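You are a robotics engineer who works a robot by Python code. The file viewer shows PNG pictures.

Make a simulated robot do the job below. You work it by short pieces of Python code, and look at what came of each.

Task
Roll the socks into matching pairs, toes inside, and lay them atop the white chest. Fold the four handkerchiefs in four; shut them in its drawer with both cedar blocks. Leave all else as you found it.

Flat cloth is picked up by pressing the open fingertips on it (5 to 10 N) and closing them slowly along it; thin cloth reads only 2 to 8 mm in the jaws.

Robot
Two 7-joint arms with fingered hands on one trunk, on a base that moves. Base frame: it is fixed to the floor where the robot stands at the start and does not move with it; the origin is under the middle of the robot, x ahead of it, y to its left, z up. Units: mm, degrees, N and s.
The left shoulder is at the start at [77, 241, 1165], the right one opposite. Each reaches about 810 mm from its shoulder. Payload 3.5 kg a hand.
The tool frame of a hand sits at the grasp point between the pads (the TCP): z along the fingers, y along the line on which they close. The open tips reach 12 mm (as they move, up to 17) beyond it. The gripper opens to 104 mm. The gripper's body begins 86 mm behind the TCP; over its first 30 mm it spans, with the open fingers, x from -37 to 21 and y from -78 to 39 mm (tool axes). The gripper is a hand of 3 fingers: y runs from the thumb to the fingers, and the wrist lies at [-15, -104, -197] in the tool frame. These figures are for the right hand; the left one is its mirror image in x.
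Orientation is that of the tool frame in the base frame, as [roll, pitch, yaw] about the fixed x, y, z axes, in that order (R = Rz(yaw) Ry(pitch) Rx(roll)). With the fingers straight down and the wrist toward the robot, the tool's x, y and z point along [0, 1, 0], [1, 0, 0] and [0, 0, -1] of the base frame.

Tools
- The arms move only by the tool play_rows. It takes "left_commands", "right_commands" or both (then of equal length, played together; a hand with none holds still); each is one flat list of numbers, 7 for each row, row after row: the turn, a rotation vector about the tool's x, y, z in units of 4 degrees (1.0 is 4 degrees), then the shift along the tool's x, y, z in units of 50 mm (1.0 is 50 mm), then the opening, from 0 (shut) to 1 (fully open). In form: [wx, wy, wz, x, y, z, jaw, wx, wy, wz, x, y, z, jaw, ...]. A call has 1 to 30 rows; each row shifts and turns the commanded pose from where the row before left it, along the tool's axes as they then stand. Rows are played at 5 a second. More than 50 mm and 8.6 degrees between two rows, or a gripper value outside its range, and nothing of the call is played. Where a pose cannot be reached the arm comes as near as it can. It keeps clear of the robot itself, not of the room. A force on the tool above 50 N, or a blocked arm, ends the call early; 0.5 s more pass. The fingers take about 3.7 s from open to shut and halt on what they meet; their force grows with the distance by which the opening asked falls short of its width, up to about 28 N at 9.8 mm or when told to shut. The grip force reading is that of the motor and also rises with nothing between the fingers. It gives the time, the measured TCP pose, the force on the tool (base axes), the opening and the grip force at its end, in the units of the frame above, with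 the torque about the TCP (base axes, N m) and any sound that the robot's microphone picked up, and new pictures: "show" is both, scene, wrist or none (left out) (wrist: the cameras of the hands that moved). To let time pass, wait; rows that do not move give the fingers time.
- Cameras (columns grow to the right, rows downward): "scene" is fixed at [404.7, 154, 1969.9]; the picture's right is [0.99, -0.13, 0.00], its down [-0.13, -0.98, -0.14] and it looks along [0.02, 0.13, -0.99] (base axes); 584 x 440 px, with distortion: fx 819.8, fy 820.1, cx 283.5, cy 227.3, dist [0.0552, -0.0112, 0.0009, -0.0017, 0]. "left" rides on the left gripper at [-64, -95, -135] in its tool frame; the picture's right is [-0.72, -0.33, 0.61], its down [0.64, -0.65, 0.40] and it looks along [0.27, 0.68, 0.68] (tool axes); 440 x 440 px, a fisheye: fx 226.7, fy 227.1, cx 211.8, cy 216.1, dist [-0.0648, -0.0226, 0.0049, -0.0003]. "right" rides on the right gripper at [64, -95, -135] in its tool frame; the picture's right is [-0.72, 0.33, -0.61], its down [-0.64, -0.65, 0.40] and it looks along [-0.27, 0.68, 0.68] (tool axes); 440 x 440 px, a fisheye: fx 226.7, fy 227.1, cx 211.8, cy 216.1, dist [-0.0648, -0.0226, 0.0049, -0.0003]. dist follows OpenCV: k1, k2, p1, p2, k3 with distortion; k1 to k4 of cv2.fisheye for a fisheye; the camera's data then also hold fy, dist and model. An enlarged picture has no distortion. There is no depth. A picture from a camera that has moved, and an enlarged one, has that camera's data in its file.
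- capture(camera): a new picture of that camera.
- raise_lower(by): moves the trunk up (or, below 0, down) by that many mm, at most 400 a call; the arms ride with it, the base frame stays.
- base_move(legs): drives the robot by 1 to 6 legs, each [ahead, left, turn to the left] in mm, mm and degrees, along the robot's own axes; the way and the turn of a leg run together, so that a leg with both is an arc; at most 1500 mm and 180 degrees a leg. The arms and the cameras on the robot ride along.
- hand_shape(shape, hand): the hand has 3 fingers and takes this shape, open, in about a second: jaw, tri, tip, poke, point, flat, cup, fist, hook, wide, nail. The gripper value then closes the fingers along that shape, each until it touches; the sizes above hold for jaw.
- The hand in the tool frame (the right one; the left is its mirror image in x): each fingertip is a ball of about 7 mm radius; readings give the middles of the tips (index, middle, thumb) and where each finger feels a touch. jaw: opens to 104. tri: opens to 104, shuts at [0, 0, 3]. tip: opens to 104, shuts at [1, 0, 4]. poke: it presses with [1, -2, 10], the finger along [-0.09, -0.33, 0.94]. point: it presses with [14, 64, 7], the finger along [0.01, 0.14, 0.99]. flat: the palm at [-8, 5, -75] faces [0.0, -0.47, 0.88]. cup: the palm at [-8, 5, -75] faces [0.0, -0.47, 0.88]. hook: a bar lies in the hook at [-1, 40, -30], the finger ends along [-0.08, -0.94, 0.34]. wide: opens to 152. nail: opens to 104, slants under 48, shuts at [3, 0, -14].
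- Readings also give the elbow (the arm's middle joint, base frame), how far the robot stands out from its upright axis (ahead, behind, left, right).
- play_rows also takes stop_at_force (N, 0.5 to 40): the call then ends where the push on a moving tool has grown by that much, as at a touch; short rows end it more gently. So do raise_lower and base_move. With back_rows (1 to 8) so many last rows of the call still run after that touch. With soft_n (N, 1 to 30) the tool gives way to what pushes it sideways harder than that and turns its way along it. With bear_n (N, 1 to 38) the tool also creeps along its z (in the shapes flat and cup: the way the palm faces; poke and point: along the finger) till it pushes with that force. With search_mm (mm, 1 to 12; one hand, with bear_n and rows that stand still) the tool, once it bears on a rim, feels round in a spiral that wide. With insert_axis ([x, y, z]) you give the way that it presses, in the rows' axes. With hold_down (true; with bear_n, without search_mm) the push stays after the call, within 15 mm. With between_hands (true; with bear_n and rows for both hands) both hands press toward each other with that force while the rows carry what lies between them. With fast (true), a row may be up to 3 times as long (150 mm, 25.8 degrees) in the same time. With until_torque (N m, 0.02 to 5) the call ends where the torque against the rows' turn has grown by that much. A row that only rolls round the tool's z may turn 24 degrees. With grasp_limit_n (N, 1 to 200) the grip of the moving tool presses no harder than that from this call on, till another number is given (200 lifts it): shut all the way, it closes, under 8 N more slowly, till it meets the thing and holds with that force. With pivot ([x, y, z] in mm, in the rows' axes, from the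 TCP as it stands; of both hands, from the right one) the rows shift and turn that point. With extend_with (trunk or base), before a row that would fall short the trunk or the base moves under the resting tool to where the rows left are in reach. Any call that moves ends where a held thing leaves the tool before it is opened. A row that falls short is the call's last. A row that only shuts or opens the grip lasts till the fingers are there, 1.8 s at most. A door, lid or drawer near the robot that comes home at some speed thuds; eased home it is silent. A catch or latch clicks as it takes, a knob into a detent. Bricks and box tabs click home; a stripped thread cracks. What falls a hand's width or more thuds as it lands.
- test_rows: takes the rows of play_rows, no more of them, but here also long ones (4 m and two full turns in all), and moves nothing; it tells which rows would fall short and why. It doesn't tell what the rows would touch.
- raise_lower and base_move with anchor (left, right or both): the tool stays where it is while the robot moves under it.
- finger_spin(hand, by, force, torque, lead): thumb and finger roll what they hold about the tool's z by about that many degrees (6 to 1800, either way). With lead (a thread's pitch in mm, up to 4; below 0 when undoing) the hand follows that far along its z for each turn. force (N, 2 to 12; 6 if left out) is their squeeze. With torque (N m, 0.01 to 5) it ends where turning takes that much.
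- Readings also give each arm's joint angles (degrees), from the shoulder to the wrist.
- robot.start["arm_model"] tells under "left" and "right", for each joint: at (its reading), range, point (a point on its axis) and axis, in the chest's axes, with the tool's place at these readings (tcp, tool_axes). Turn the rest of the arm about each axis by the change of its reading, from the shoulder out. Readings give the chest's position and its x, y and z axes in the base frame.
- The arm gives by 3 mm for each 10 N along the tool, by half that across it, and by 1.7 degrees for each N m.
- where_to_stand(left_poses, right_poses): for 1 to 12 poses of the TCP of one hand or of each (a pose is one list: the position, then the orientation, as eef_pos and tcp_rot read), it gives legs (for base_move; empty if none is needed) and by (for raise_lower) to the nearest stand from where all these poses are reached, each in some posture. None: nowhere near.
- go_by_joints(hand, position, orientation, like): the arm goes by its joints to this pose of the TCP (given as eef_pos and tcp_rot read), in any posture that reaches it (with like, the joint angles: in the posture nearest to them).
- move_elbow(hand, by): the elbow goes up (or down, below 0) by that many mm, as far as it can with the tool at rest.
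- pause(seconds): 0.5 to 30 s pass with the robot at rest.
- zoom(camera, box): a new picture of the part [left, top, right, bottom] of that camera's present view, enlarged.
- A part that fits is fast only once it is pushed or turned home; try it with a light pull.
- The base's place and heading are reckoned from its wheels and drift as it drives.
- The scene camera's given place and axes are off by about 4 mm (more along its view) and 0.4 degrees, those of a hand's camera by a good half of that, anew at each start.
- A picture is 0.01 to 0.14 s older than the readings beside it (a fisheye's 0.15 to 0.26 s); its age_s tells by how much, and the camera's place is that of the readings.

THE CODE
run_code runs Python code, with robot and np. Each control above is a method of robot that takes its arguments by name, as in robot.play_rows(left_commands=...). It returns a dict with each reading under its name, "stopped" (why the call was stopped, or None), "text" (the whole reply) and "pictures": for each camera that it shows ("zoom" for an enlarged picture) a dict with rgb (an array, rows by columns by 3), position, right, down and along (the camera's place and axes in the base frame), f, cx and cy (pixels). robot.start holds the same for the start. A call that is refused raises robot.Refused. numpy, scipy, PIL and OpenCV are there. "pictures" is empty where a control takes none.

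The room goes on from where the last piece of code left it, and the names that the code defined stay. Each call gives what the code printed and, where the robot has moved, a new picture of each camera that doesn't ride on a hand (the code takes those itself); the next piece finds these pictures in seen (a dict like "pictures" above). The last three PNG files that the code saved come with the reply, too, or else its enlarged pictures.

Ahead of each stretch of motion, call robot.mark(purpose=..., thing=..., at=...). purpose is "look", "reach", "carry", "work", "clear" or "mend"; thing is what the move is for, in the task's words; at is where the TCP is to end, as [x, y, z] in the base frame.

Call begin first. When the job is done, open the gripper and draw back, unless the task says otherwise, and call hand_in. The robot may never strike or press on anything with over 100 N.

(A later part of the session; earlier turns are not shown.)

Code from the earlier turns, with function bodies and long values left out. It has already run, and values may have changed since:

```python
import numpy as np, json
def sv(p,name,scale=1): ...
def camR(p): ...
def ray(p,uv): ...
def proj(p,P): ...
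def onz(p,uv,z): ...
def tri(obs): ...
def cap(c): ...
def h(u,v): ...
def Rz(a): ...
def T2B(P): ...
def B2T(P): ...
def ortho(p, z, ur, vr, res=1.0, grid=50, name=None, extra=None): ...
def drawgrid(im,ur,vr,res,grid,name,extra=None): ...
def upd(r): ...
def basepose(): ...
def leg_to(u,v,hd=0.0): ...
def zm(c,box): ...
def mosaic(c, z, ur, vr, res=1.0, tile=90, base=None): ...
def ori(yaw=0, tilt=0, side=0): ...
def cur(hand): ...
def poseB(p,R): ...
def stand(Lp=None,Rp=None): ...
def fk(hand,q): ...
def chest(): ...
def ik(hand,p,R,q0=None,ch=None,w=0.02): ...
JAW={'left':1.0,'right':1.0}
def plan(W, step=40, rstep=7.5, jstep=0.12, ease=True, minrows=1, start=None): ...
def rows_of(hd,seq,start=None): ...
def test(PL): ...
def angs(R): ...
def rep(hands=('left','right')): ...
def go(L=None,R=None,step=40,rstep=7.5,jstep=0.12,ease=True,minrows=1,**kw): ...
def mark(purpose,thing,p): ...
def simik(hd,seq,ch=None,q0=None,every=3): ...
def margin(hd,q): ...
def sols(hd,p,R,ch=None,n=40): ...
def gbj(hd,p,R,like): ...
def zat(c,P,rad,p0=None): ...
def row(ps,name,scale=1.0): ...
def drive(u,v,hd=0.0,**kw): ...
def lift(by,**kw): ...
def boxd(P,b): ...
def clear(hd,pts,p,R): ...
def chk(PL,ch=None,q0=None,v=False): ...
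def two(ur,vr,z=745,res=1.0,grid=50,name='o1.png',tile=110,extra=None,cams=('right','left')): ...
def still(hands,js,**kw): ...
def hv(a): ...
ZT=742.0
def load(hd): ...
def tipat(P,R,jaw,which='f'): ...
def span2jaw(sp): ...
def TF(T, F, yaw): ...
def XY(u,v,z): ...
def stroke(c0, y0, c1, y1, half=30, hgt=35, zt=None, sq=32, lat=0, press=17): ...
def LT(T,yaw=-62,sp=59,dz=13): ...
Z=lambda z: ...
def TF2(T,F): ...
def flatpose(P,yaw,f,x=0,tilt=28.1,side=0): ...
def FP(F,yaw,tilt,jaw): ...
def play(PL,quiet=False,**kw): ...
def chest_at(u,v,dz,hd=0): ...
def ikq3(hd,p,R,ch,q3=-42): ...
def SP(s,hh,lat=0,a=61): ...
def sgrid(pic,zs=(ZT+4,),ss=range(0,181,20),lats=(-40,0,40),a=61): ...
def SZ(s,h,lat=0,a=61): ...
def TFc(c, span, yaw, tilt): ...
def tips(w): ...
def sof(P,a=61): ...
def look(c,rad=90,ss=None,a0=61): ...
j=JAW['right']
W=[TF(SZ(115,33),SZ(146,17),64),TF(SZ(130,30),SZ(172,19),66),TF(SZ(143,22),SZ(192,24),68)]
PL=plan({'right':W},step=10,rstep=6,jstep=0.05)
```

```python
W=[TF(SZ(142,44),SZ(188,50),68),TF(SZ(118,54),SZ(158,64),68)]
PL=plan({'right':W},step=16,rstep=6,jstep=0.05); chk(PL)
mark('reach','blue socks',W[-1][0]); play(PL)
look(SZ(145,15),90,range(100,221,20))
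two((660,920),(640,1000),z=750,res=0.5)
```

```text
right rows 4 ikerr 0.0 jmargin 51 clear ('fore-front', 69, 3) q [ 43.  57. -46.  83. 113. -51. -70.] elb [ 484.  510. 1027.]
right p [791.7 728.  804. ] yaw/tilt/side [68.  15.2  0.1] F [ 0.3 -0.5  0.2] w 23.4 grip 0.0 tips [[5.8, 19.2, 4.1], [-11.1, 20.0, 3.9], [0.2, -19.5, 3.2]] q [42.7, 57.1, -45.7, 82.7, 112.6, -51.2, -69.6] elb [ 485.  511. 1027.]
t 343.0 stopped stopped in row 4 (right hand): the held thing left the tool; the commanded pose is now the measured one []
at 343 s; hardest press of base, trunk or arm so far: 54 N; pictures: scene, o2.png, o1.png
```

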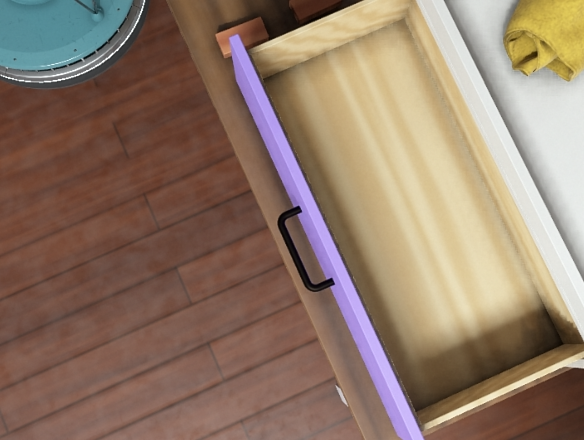

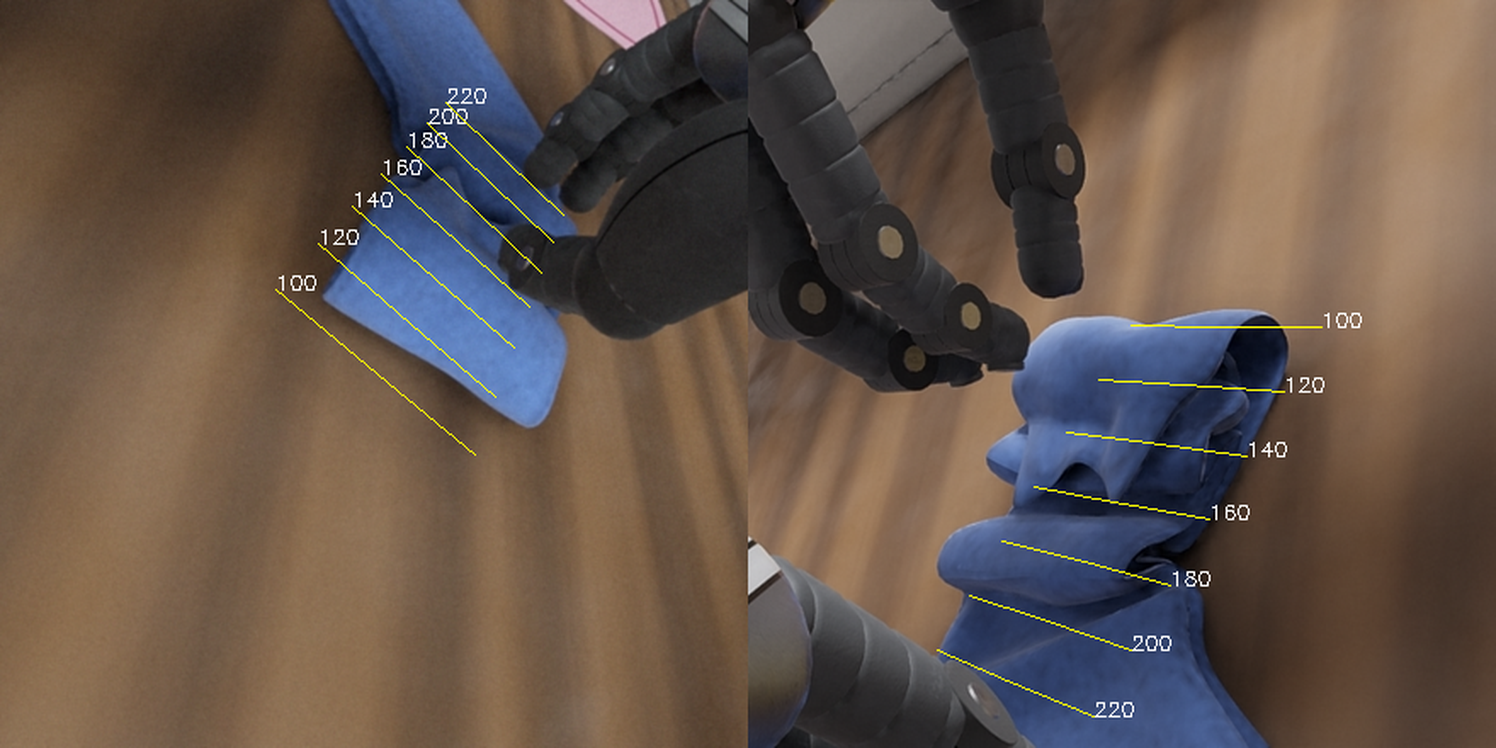

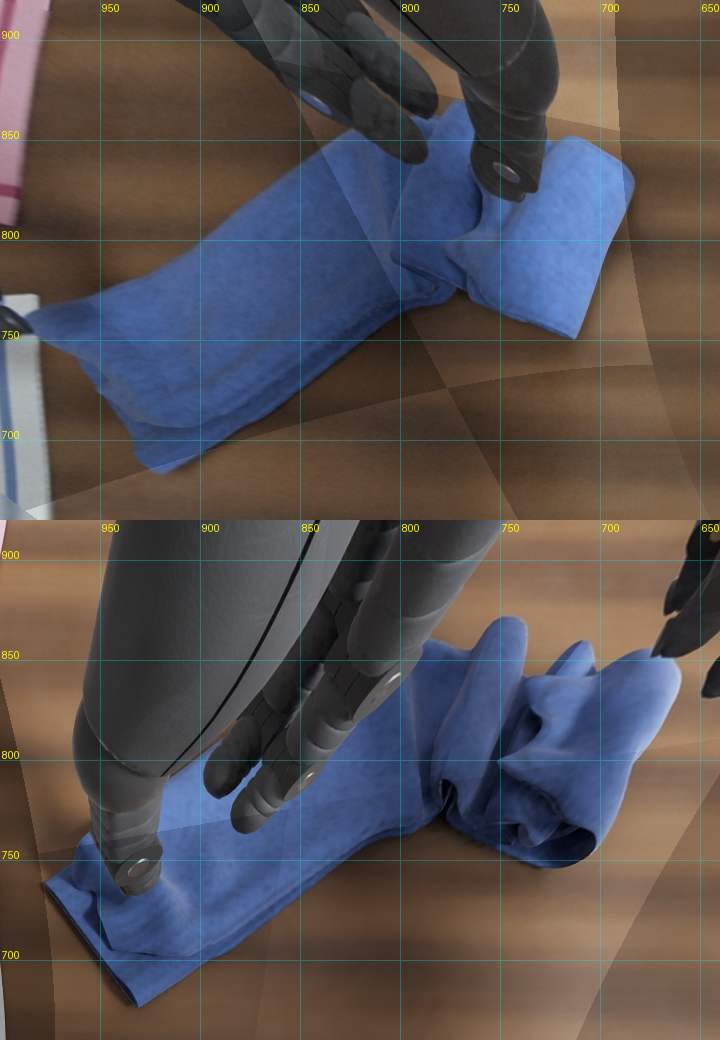

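```python
def LF(c,hd):
    c=XY(c[0],c[1],ZT); return lambda a,h,l=0: c+a*hv(hd)+l*hv(hd+90)+np.array([0,0,h])
Q=LF((791,698),71)
W=[TF(Q(-13,44),Q(29,54),71),TF(Q(-13,8),Q(28,16),71)]
PL=plan({'right':W},step=14,rstep=6,jstep=0.05); chk(PL)
mark('reach','blue socks',W[-1][0]); play(PL,grasp_limit_n=12)
W=[TFc(Q(9,13),15,71,14)]
PL=plan({'right':W},step=14,rstep=6,jstep=0.04,ease=False); PL['right']+= [PL['right'][-1]]*2; play(PL)
look(Q(20,15),90)
```

```text
right rows 6 ikerr 0.0 jmargin 49 clear ('fore-front', 58, 5) q [ 43.  52. -46.  71. 113. -56. -80.] elb [ 496.  528. 1011.]
right p [793.4 704.5 758. ] yaw/tilt/side [71.1 12.6 -0.1] F [ 0.2 -0.6  1.5] w 26.6 grip 0.1 tips [[5.7, 21.8, 3.9], [-10.9, 21.1, 4.6], [0.1, -22.1, 3.4]] q [42.6, 52.0, -45.3, 70.5, 112.5, -56.9, -80.4] elb [ 495.  529. 1009.]
t 344.7 stopped None []
right p [793.5 705.4 758.2] yaw/tilt/side [71.1 13.7  0.2] F [ 0.3 -0.1  1.3] w 8.4 grip 12.3 tips [[6.7, 8.8, 4.2], [-10.5, 10.3, 3.1], [0.6, -7.0, 1.4]] q [42.3, 51.6, -44.6, 69.6, 113.7, -57.5, -81.6] elb [ 494.  530. 1007.]
t 346.9 stopped None []
at 347 s; hardest press of base, trunk or arm so far: 54 N; pictures: scene, o2.png
```

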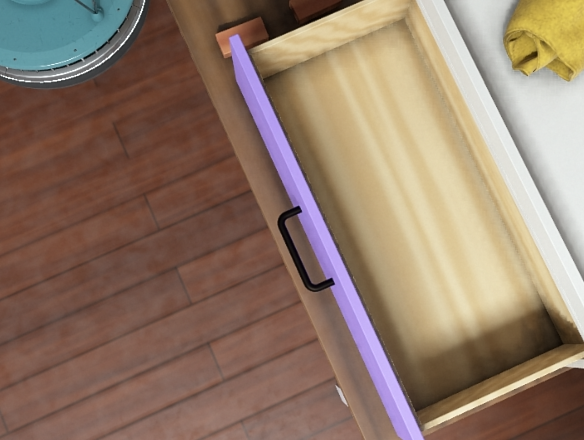

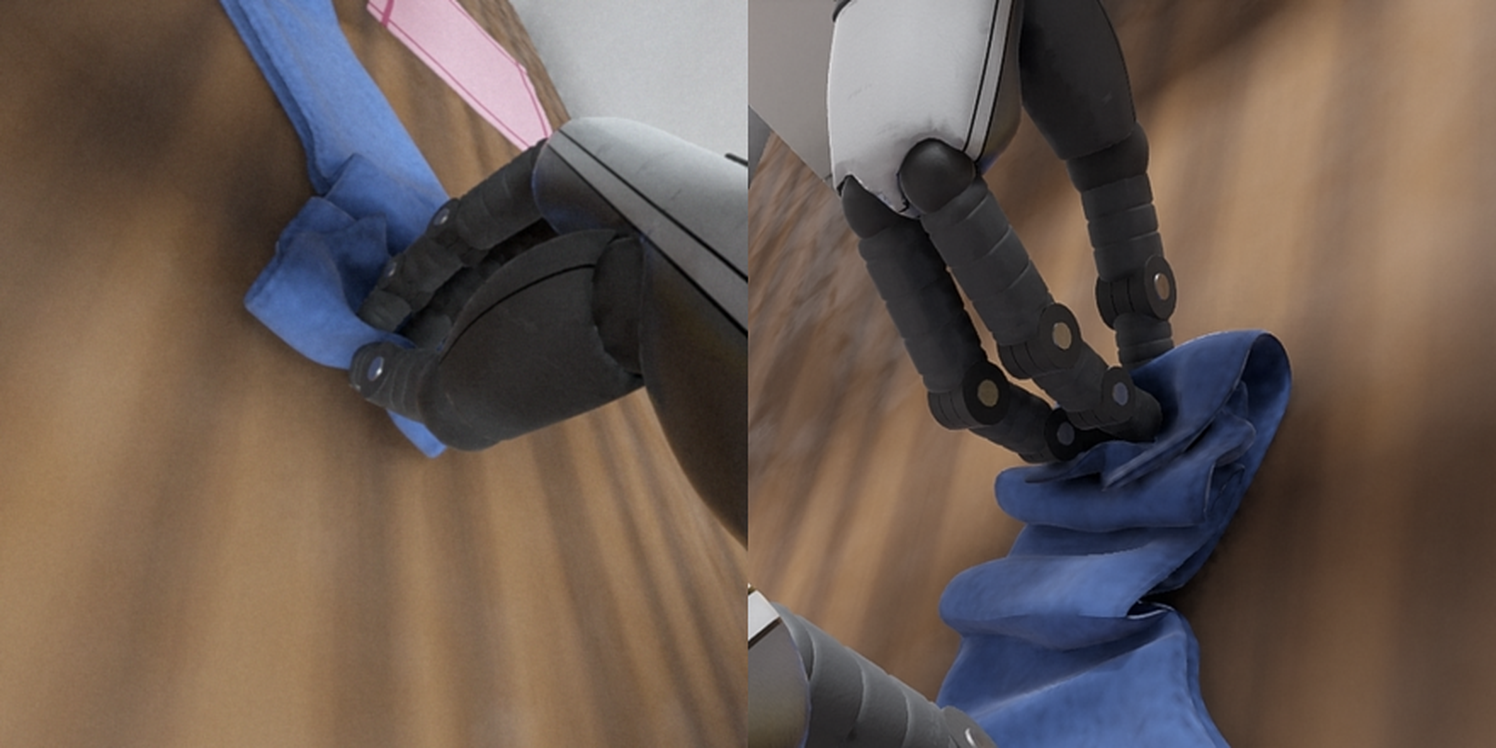

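```python
W=[(Q(-4,32),ori(72,8),0),(Q(-20,54),ori(74,-6),0)]
PL=plan({'right':W},step=12,rstep=6); chk(PL)
mark('work','blue socks',W[-1][0]); play(PL)
look(Q(10,25),90)
```

```text
right rows 5 ikerr 0.0 jmargin 50 clear ('fore-front', 60, 0) q [ 54.  56. -54.  81.  94. -65. -59.] elb [ 511.  517. 1047.]
right p [784.1 679.5 795.4] yaw/tilt/side [73.8 -5.8 -0.1] F [0.2 0.  0.1] w 6.6 grip 11.9 tips [[6.7, 7.8, 4.4], [-10.7, 9.1, 2.6], [0.6, -7.0, 1.4]] q [53.8, 56.6, -53.7, 81.3, 94.2, -65.1, -59.2] elb [ 510.  516. 1046.]
t 348.5 stopped None []
at 348 s; hardest press of base, trunk or arm so far: 54 N; pictures: scene, o2.png
```

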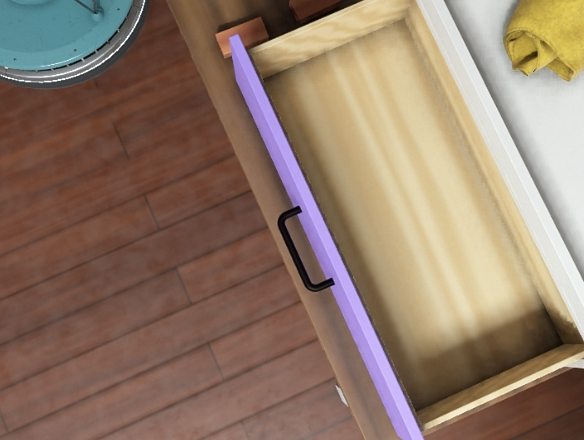

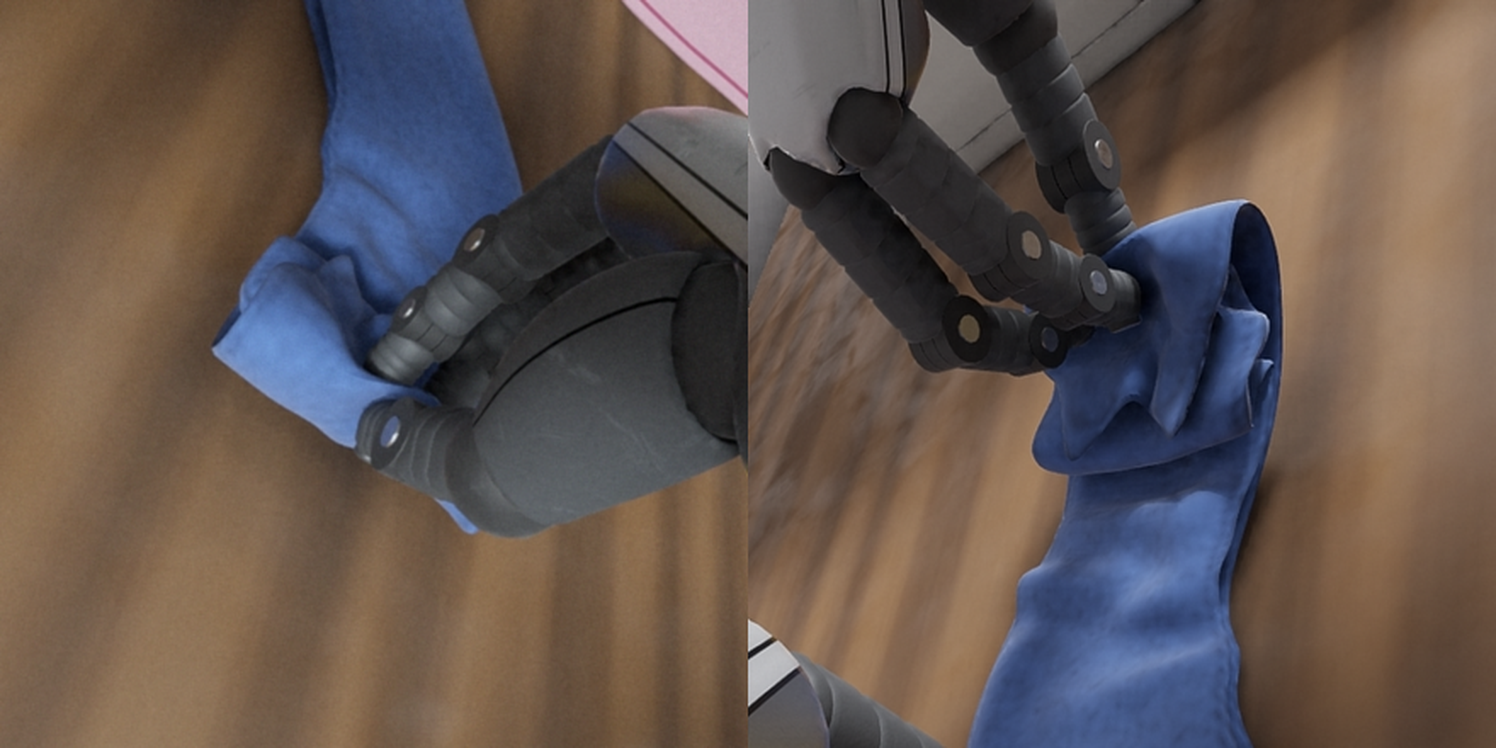

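```python
W=[(Q(-16,56),ori(75,-30),0),(Q(-2,50),ori(76,-52),0),(Q(12,40),ori(77,-52),0)]
PL=plan({'right':W},step=12,rstep=6.5); chk(PL)
mark('work','blue socks',W[-1][0]); play(PL)
look(Q(10,25),90)
```

```text
right rows 10 ikerr 0.0 jmargin 21 clear ('hand-table', 73, 9) q [ 71.  30. -76.  68.  59. -92. -35.] elb [ 607.  636. 1043.]
right p [795.5 709.2 782.1] yaw/tilt/side [ 77.  -52.4  -0.1] F [ 0.2  0.2 -0.7] w 5.9 grip 12.0 tips [[7.2, 8.0, 4.0], [-10.7, 9.1, 2.6], [-0.4, -7.3, 2.1]] q [71.6, 29.4, -77.1, 67.3, 59.4, -92.3, -35.4] elb [ 607.  638. 1045.]
t 351.0 stopped None []
at 351 s; hardest press of base, trunk or arm so far: 54 N; pictures: scene, o2.png
```

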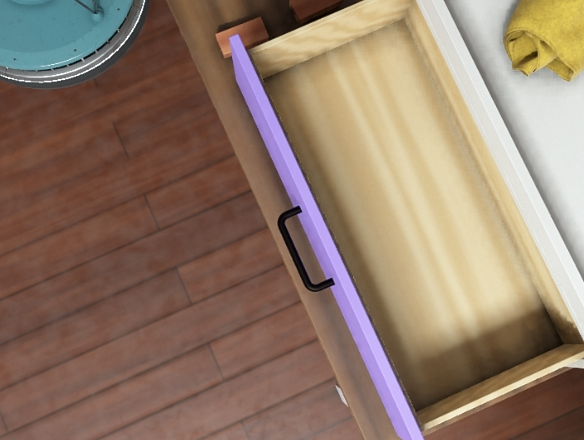

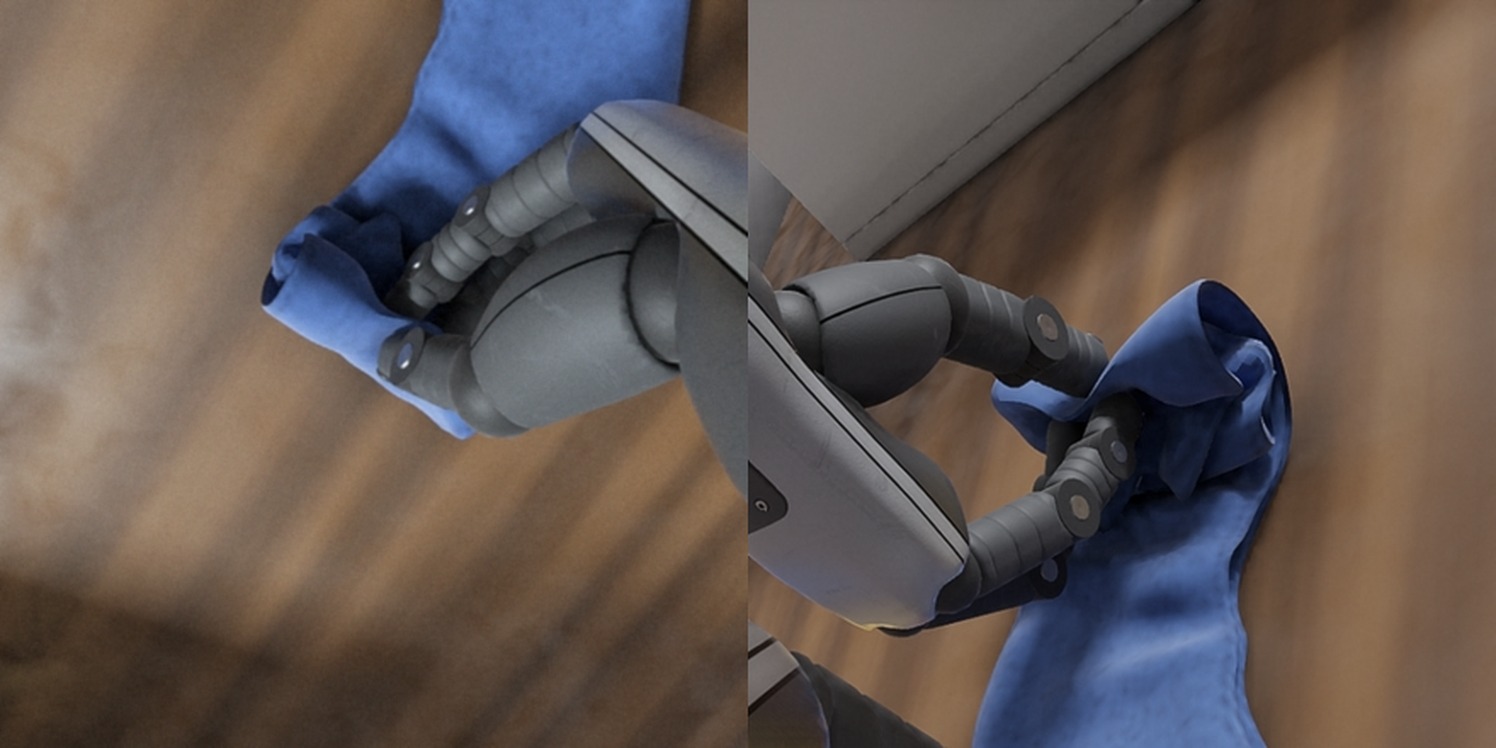

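```python
W=[(Q(30,32,2),ori(78,-49),0),(Q(46,21,4),ori(80,-40),0)]
PL=plan({'right':W},step=10,rstep=6.5); chk(PL)
mark('work','blue socks',W[-1][0]); play(PL)
look(Q(25,20),90)
```

```text
right rows 5 ikerr 0.0 jmargin 23 clear ('hand-table', 66, 4) q [ 68.  31. -73.  69.  63. -84. -40.] elb [ 599.  630. 1035.]
right p [802.1 742.7 764.4] yaw/tilt/side [ 80.  -39.7   0.2] F [-0.2 -0.9  2.9] w 5.9 grip 11.5 tips [[6.5, 7.8, 4.3], [-10.6, 8.0, 1.7], [-0.4, -7.3, 2.1]] q [68.3, 30.9, -72.2, 69.3, 63.6, -83.9, -39.9] elb [ 599.  629. 1035.]
t 352.5 stopped None []
at 353 s; hardest press of base, trunk or arm so far: 54 N; pictures: scene, o2.png
```

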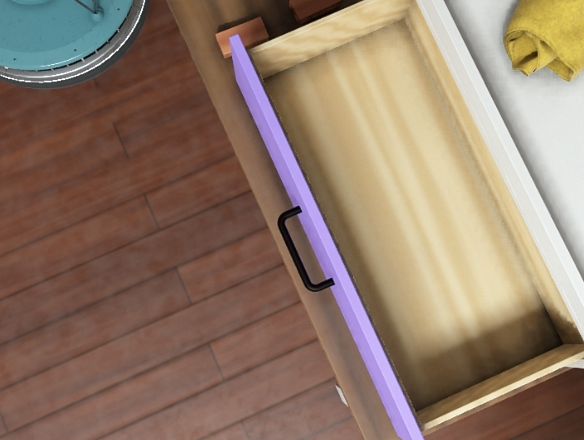

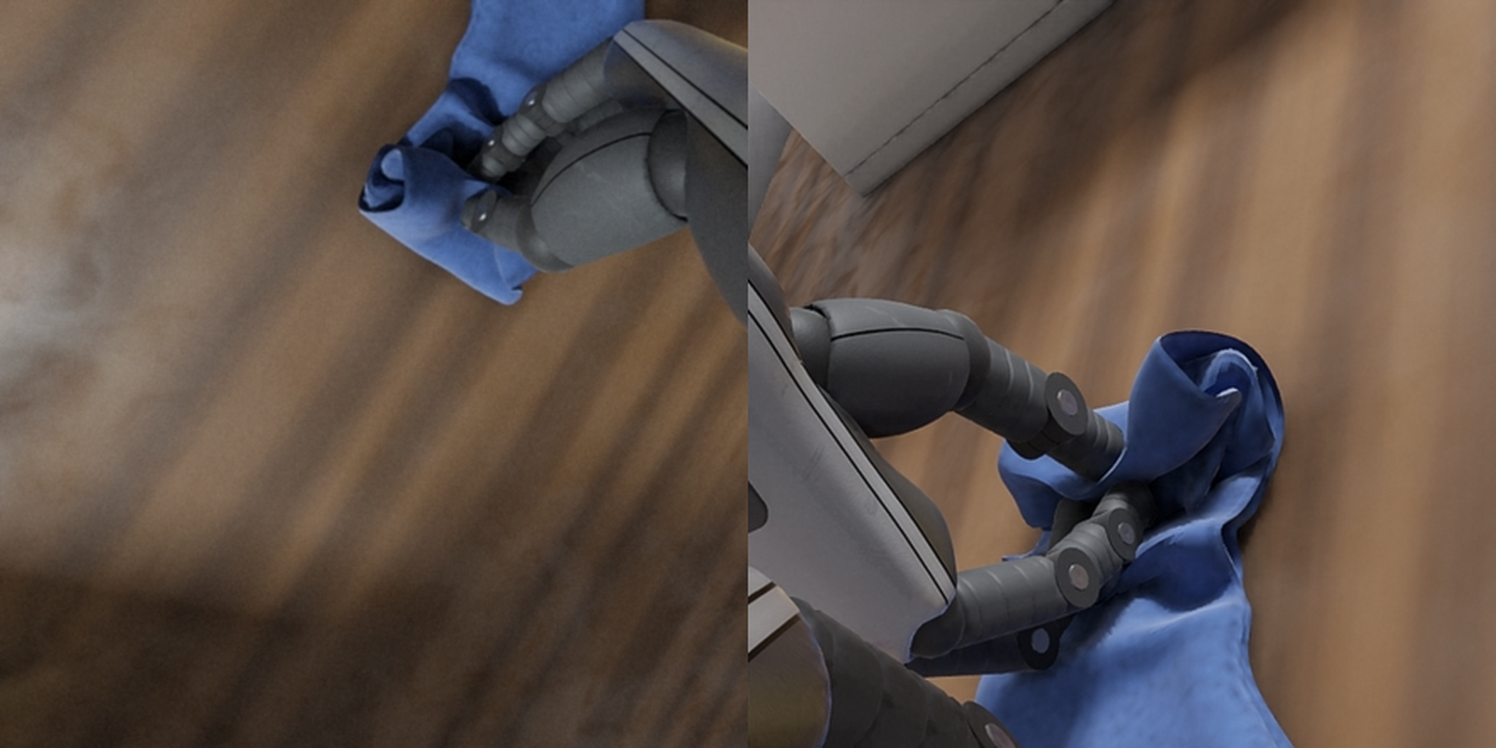

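```python
def release_and_back(hd_,rear,h=58):
    p,R=cur('right'); T=p+R@np.array([0,-7.3,2.5]); F=p+R@np.array([0,8,4]); d=hv(hd_); up=np.array([0,0,1.])
    F[2]=max(F[2],ZT+15)
    W=[TF(T+3*d-2*up,F+14*d+0*up,hd_),TF(T+5*d-3*up,F+27*d+7*up,hd_),TF(T+6*d+18*up,F+30*d+32*up,hd_)]
    a=np.array(rear,float); a[2]=ZT
    W.append(TF(a+0*d+h*up,a+40*d+(h+8)*up,hd_))
    return W
W=release_and_back(80,Q(5,0))
print([(angs(w[1]).round(0),round(w[2],2)) for w in W])
PL=plan({'right':W},step=13,rstep=6.5,jstep=0.05); chk(PL)
mark('reach','blue socks',W[-1][0]); play(PL)
look(Q(25,20),90); two((660,920),(640,1000),z=755,res=0.5)
```

```text
[(array([ 80., -18.,   0.]), 0.08), (array([80.,  2.,  0.]), 0.17), (array([80.,  8.,  0.]), 0.19), (array([80., 13.,  0.]), 0.25)]
right rows 13 ikerr 0.0 jmargin 33 clear ('hand-table', 70, 0) q [ 48.  50. -42.  72. 109. -68. -79.] elb [ 512.  536. 1018.]
right p [795.6 721.6 805.9] yaw/tilt/side [79.8 12.6 -0.4] F [-0.  -0.4  0.3] w 27.3 grip 0.1 tips [[5.9, 20.2, 3.7], [-10.8, 20.5, 3.9], [0.4, -20.7, 1.9]] q [47.8, 51.1, -43.2, 72.9, 109.7, -67.2, -78.6] elb [ 511.  533. 1019.]
t 355.6 stopped None []
at 356 s; hardest press of base, trunk or arm so far: 54 N; pictures: scene, o2.png, o1.png
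```

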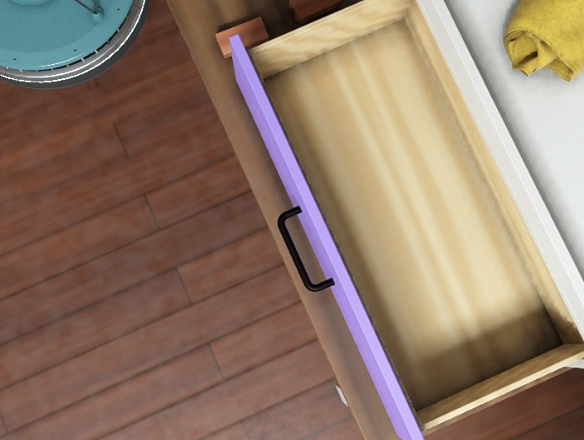

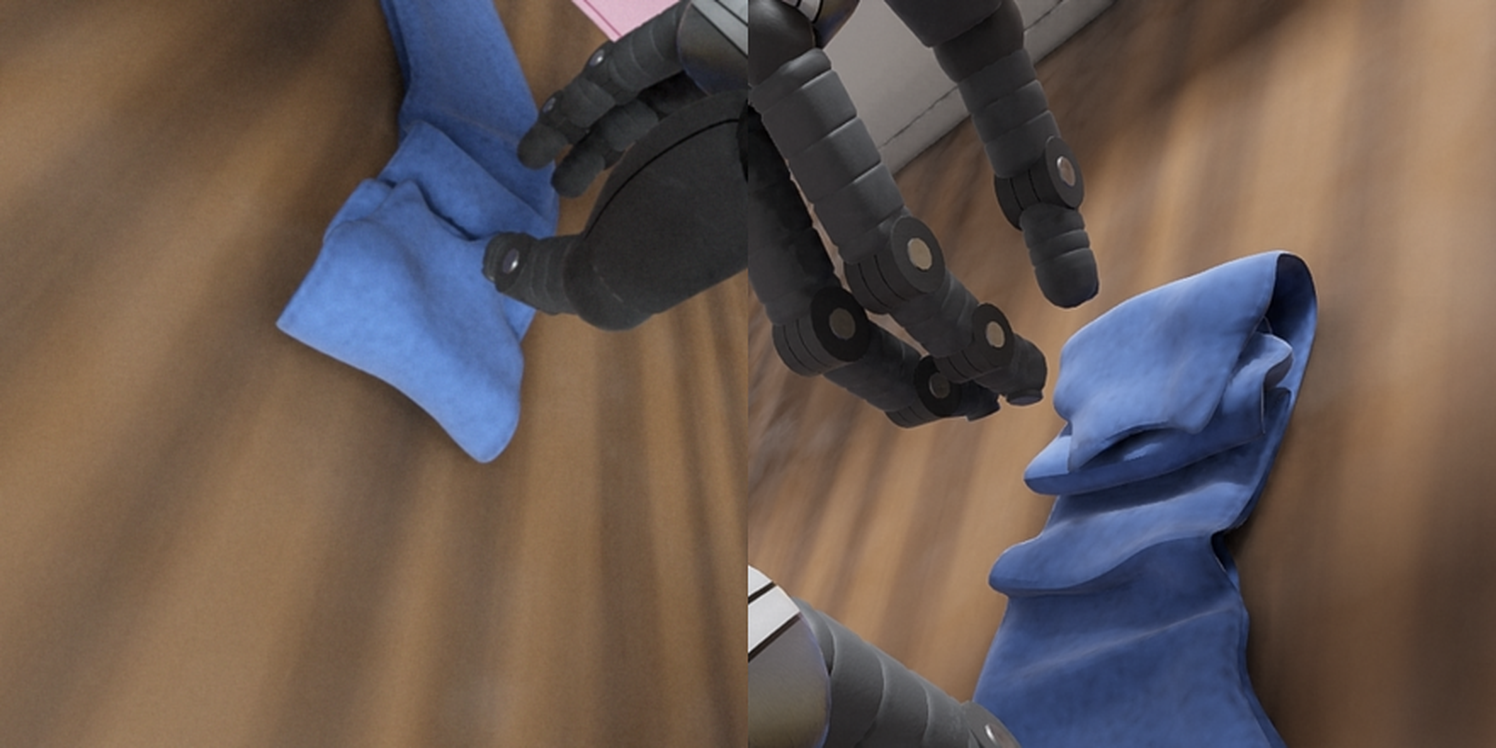

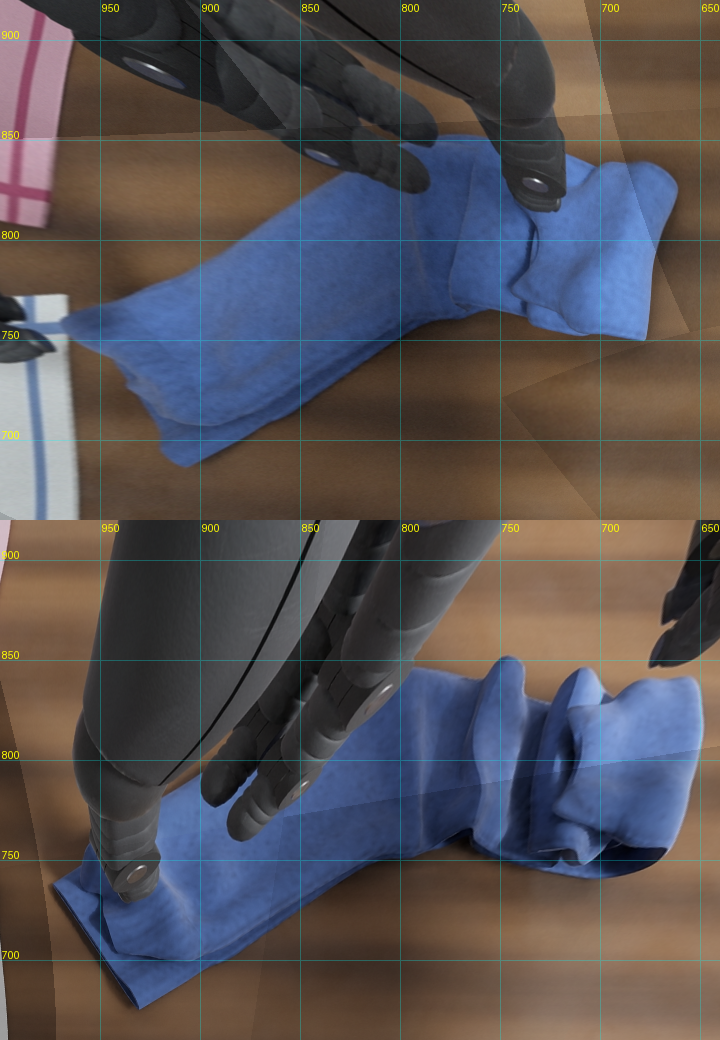

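```python
Q=LF((789,672),80)
W=[TF(Q(-12,48),Q(38,58),80),TF(Q(-12,8),Q(38,16),80)]
PL=plan({'right':W},step=14,rstep=6,jstep=0.05); chk(PL)
mark('reach','blue socks',W[-1][0]); play(PL,grasp_limit_n=12)
W=[TFc(Q(24,13),15,80,14)]
PL=plan({'right':W},step=14,rstep=6,jstep=0.04,ease=False); PL['right']+= [PL['right'][-1]]*2; play(PL)
W=[(Q(12,34),ori(80,8),0),(Q(-4,60),ori(81,-10),0),(Q(-6,68),ori(82,-32),0)]
PL=plan({'right':W},step=13,rstep=6.5); chk(PL)
mark('work','blue socks',W[-1][0]); play(PL)
look(Q(10,30),95)
```

```text
right rows 7 ikerr 0.0 jmargin 44 clear ('fore2-chest', 55, 2) q [ 47.  49. -44.  62. 110. -69. -89.] elb [ 513.  542. 1009.]
right p [791.3 684.6 758.1] yaw/tilt/side [80.3 10.4  0.4] F [-0.1 -0.3  1. ] w 36.0 grip 0.0 tips [[5.8, 25.0, 4.2], [-11.9, 24.5, 3.7], [0.3, -26.1, 1.9]] q [47.5, 48.6, -44.8, 60.6, 110.7, -69.7, -89.2] elb [ 514.  542. 1011.]
t 357.4 stopped None []
right p [793.3 694.6 758.1] yaw/tilt/side [79.9 13.8 -0.2] F [-0.  -1.1  0.7] w 12.9 grip 12.0 tips [[5.7, 9.4, 2.6], [-10.6, 12.2, 2.8], [0.4, -8.9, 1.0]] q [46.1, 47.6, -43.1, 59.9, 113.0, -69.3, -91.4] elb [ 513.  546. 1005.]
t 359.8 stopped None []
right rows 9 ikerr 0.0 jmargin 30 clear ('fore2-chest', 63, 0) q [ 65.  48. -63.  82.  72. -85. -50.] elb [ 557.  552. 1054.]
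right p [788.  666.2 809.5] yaw/tilt/side [ 82.3 -32.2   0. ] F [0.2 0.6 0.1] w 10.1 grip 12.2 tips [[4.8, 8.5, 3.3], [-10.8, 10.4, 3.0], [0.8, -9.1, 1.9]] q [66.2, 47.8, -64.4, 81.4, 72.5, -83.8, -49.6] elb [ 558.  552. 1057.]
t 362.0 stopped None []
at 362 s; hardest press of base, trunk or arm so far: 54 N; pictures: scene, o2.png
```

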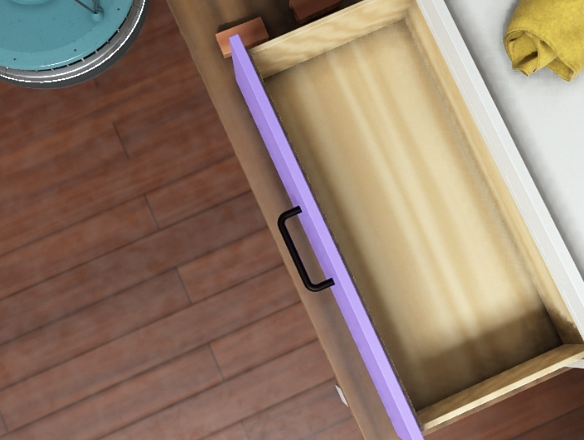

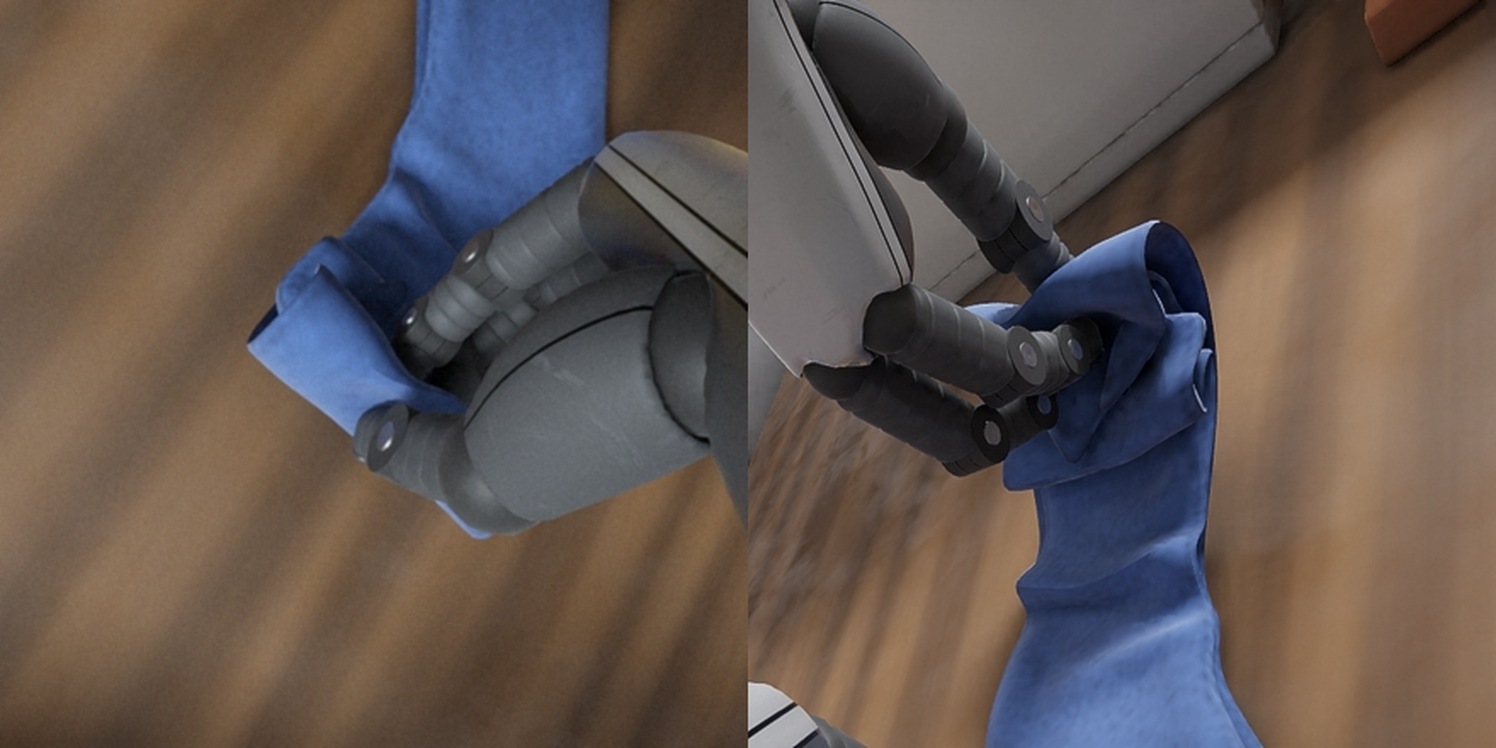

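```python
W=[(Q(14,66),ori(83,-56),0),(Q(38,56,1),ori(85,-58),0),(Q(58,41,3),ori(87,-54),0)]
PL=plan({'right':W},step=13,rstep=6.5); chk(PL)
mark('work','blue socks',W[-1][0]); play(PL)
look(Q(35,25),95)
```

```text
right rows 9 ikerr 0.0 jmargin 18 clear ('hand-table', 72, 8) q [ 71.  27. -77.  71.  56. -94. -40.] elb [ 608.  648. 1039.]
right p [795.9 729.5 783.2] yaw/tilt/side [ 86.4 -53.8  -0.1] F [0.2 0.7 0.2] w 10.1 grip 11.6 tips [[4.8, 8.5, 3.3], [-10.8, 10.4, 3.0], [0.8, -9.1, 1.9]] q [70.1, 27.4, -76.3, 70.8, 55.0, -94.2, -40.1] elb [ 608.  647. 1037.]
t 364.4 stopped None []
at 364 s; hardest press of base, trunk or arm so far: 54 N; pictures: scene, o2.png
```

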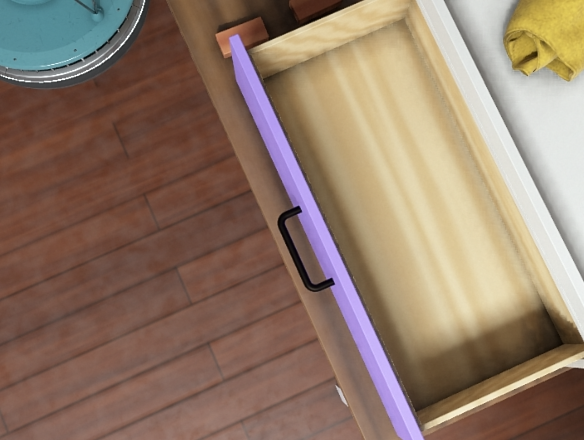

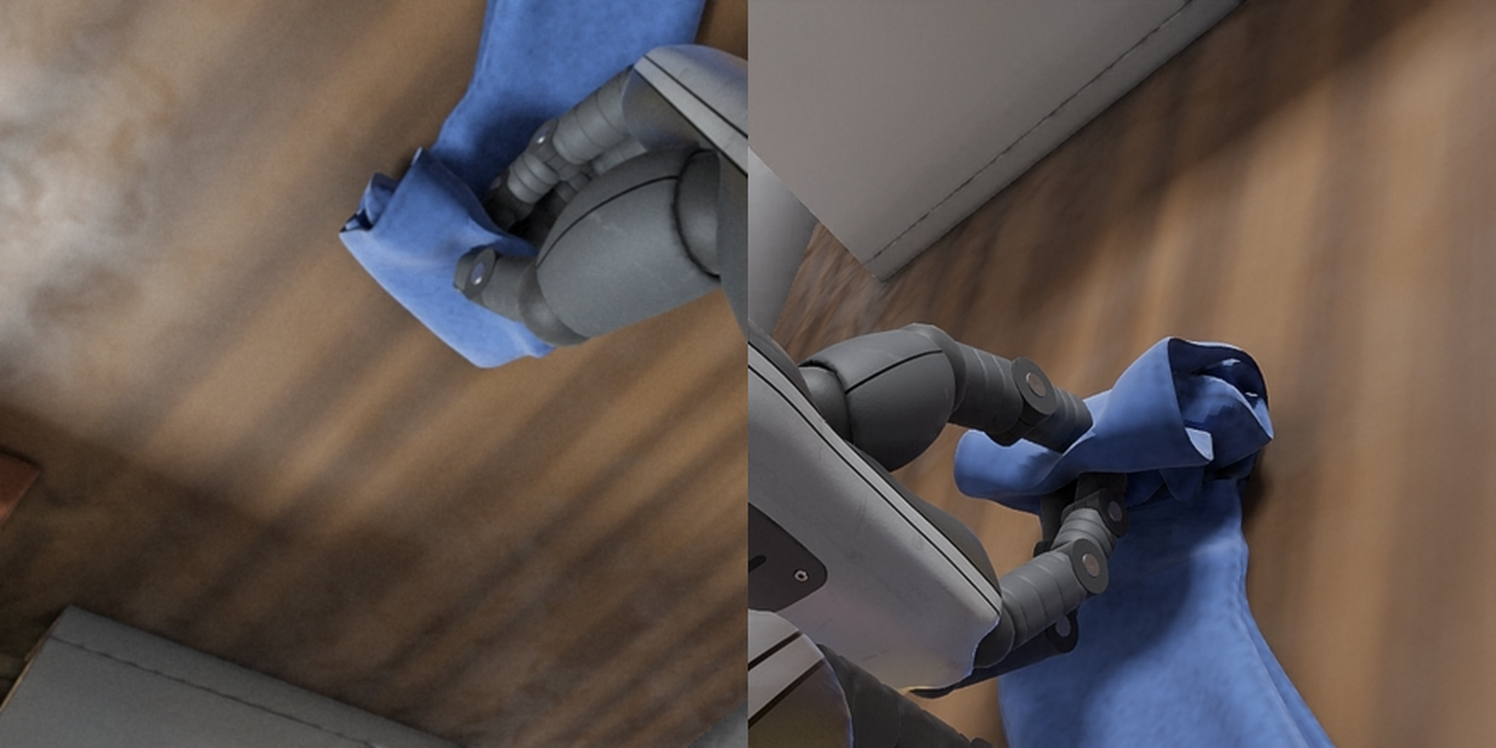

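```python
W=[(Q(72,30,5),ori(88,-46),0),(Q(80,20,6),ori(90,-37),0)]
PL=plan({'right':W},step=10,rstep=6.5)
mark('work','blue socks',W[-1][0]); play(PL)
def release_up(hd_,h=62):
    p,R=cur('right'); T=p+R@np.array([0,-8.5,2.5]); F=p+R@np.array([0,9,4]); d=hv(hd_); up=np.array([0,0,1.])
    F[2]=max(F[2],ZT+15)
    W=[TF(T+3*d-3*up,F+16*d+0*up,hd_),TF(T+4*d-7*up,F+32*d+4*up,hd_)]
    T2=T+14*d; T2[2]=ZT+h
    W.append(TF(T2,T2+40*d+4*up,hd_))
    return W
W=release_up(90)
PL=plan({'right':W},step=11,rstep=6.5,jstep=0.05); chk(PL)
mark('clear','blue socks',W[-1][0]); play(PL)
look(Q(55,20),95); two((660,920),(640,1000),z=755,res=0.5)
```

```text
right p [797.3 751.3 762.8] yaw/tilt/side [ 90.3 -36.8  -0.1] F [0.3 0.5 1.4] w 10.1 grip 12.5 tips [[4.8, 8.5, 3.3], [-10.8, 10.4, 3.0], [0.8, -9.1, 1.9]] q [65.5, 32.5, -69.2, 74.3, 62.9, -83.6, -48.4] elb [ 590.  621. 1027.]
t 365.8 stopped None []
right rows 13 ikerr 0.0 jmargin 33 clear ('hand-table', 70, 0) q [ 54.  42. -46.  72. 100. -74. -75.] elb [ 545.  569. 1014.]
right p [796.9 776.7 808.7] yaw/tilt/side [90.   7.   0.3] F [ 0.2  0.  -0.2] w 24.8 grip 0.1 tips [[6.0, 19.8, 4.2], [-10.8, 19.0, 3.1], [0.1, -21.2, 3.1]] q [54.7, 42.7, -47.4, 72.3, 100.2, -74.0, -74.9] elb [ 546.  569. 1015.]
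t 368.8 stopped None []
at 369 s; hardest press of base, trunk or arm so far: 54 N; pictures: scene, o2.png, o1.png
```

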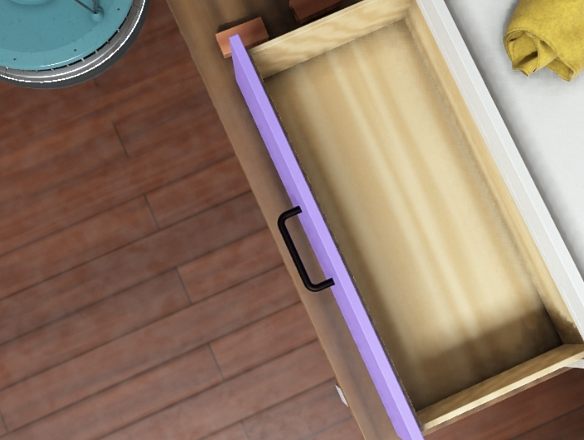

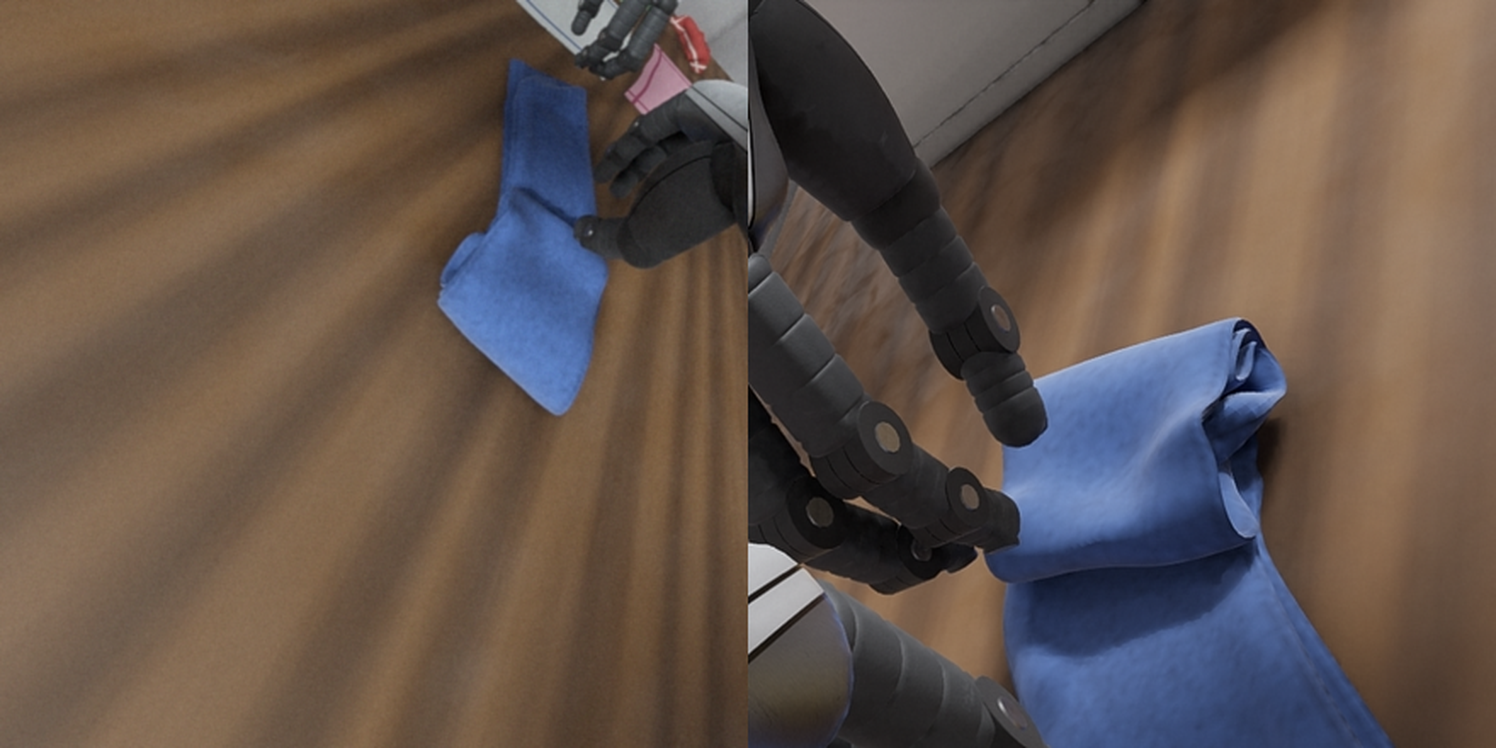

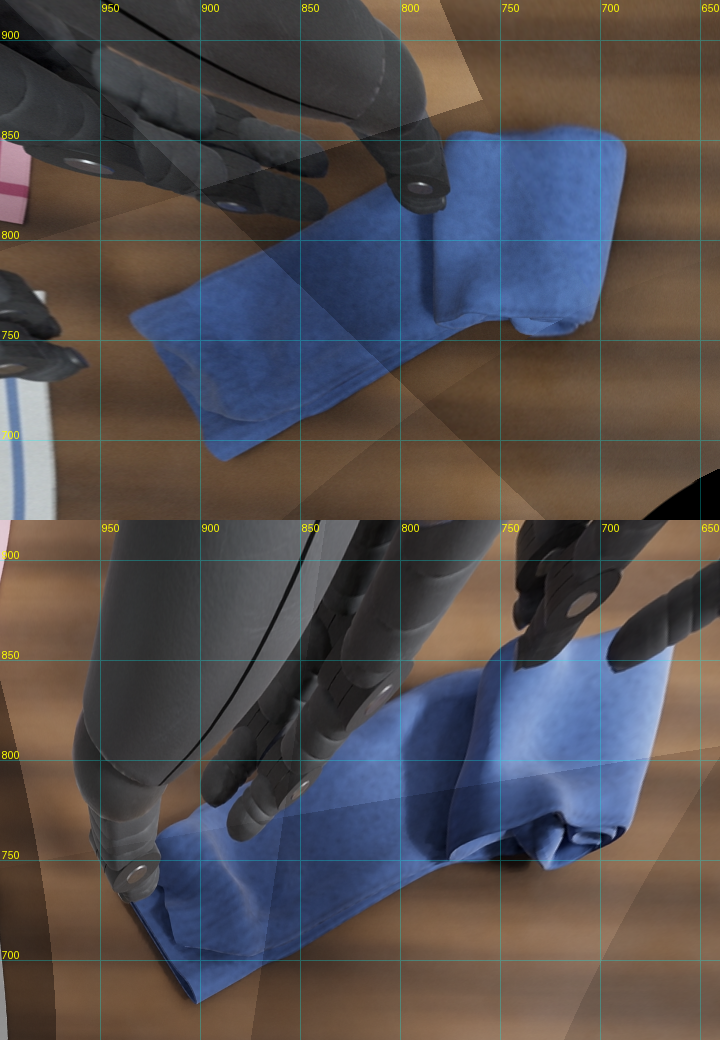

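```python
Q=LF((799,696),82)
W=[TF(Q(6,56),Q(50,63),85),TF(Q(-13,40),Q(32,50),82),TF(Q(-13,8),Q(32,17),82)]
PL=plan({'right':W},step=18,rstep=6,jstep=0.05); chk(PL)
mark('reach','blue socks',W[-1][0]); play(PL,grasp_limit_n=12)
W=[TFc(Q(15,13),15,82,14)]
PL=plan({'right':W},step=14,rstep=6,jstep=0.04,ease=False); PL['right']+= [PL['right'][-1]]*2; play(PL)
W=[(Q(10,34),ori(84,6),0),(Q(6,58),ori(89,-14),0),(Q(10,70,2),ori(95,-36),0)]
PL=plan({'right':W},step=13,rstep=6.5); chk(PL)
mark('work','blue socks',W[-1][0]); play(PL)
look(Q(25,30),100)
```

```text
right rows 8 ikerr 0.0 jmargin 41 clear ('hand-table', 60, 7) q [ 48.  44. -41.  57. 108. -72. -91.] elb [ 525.  560. 1001.]
right p [801.  705.3 759.2] yaw/tilt/side [82.1 13.1  0.1] F [-0.2 -0.8  2.3] w 29.0 grip 0.0 tips [[5.9, 21.0, 4.2], [-10.8, 23.3, 4.0], [-0.6, -23.0, 3.1]] q [48.3, 44.1, -41.8, 56.6, 109.1, -72.5, -91.5] elb [ 527.  560. 1002.]
t 370.8 stopped None []
right p [800.8 709.6 758.8] yaw/tilt/side [82.1 13.5 -0.2] F [0.1 0.1 4.3] w 12.9 grip 12.0 tips [[6.0, 10.2, 3.1], [-10.6, 13.2, 3.2], [0.1, -7.3, 1.5]] q [47.8, 44.0, -41.6, 57.3, 109.2, -71.9, -91.4] elb [ 525.  560. 1001.]
t 372.8 stopped None []
right rows 10 ikerr 0.0 jmargin 26 clear ('hand-table', 70, 0) q [ 68.  41. -65.  81.  67. -89. -56.] elb [ 579.  583. 1049.]
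right p [798.2 705.9 811. ] yaw/tilt/side [ 94.6 -36.2   0.2] F [0.5 0.6 0.1] w 10.5 grip 11.8 tips [[5.8, 8.9, 3.2], [-11.1, 11.1, 2.0], [0.1, -7.3, 1.5]] q [68.5, 40.9, -66.8, 81.2, 68.1, -88.1, -55.0] elb [ 580.  583. 1051.]
t 375.2 stopped None []
at 375 s; hardest press of base, trunk or arm so far: 54 N; pictures: scene, o2.png
```

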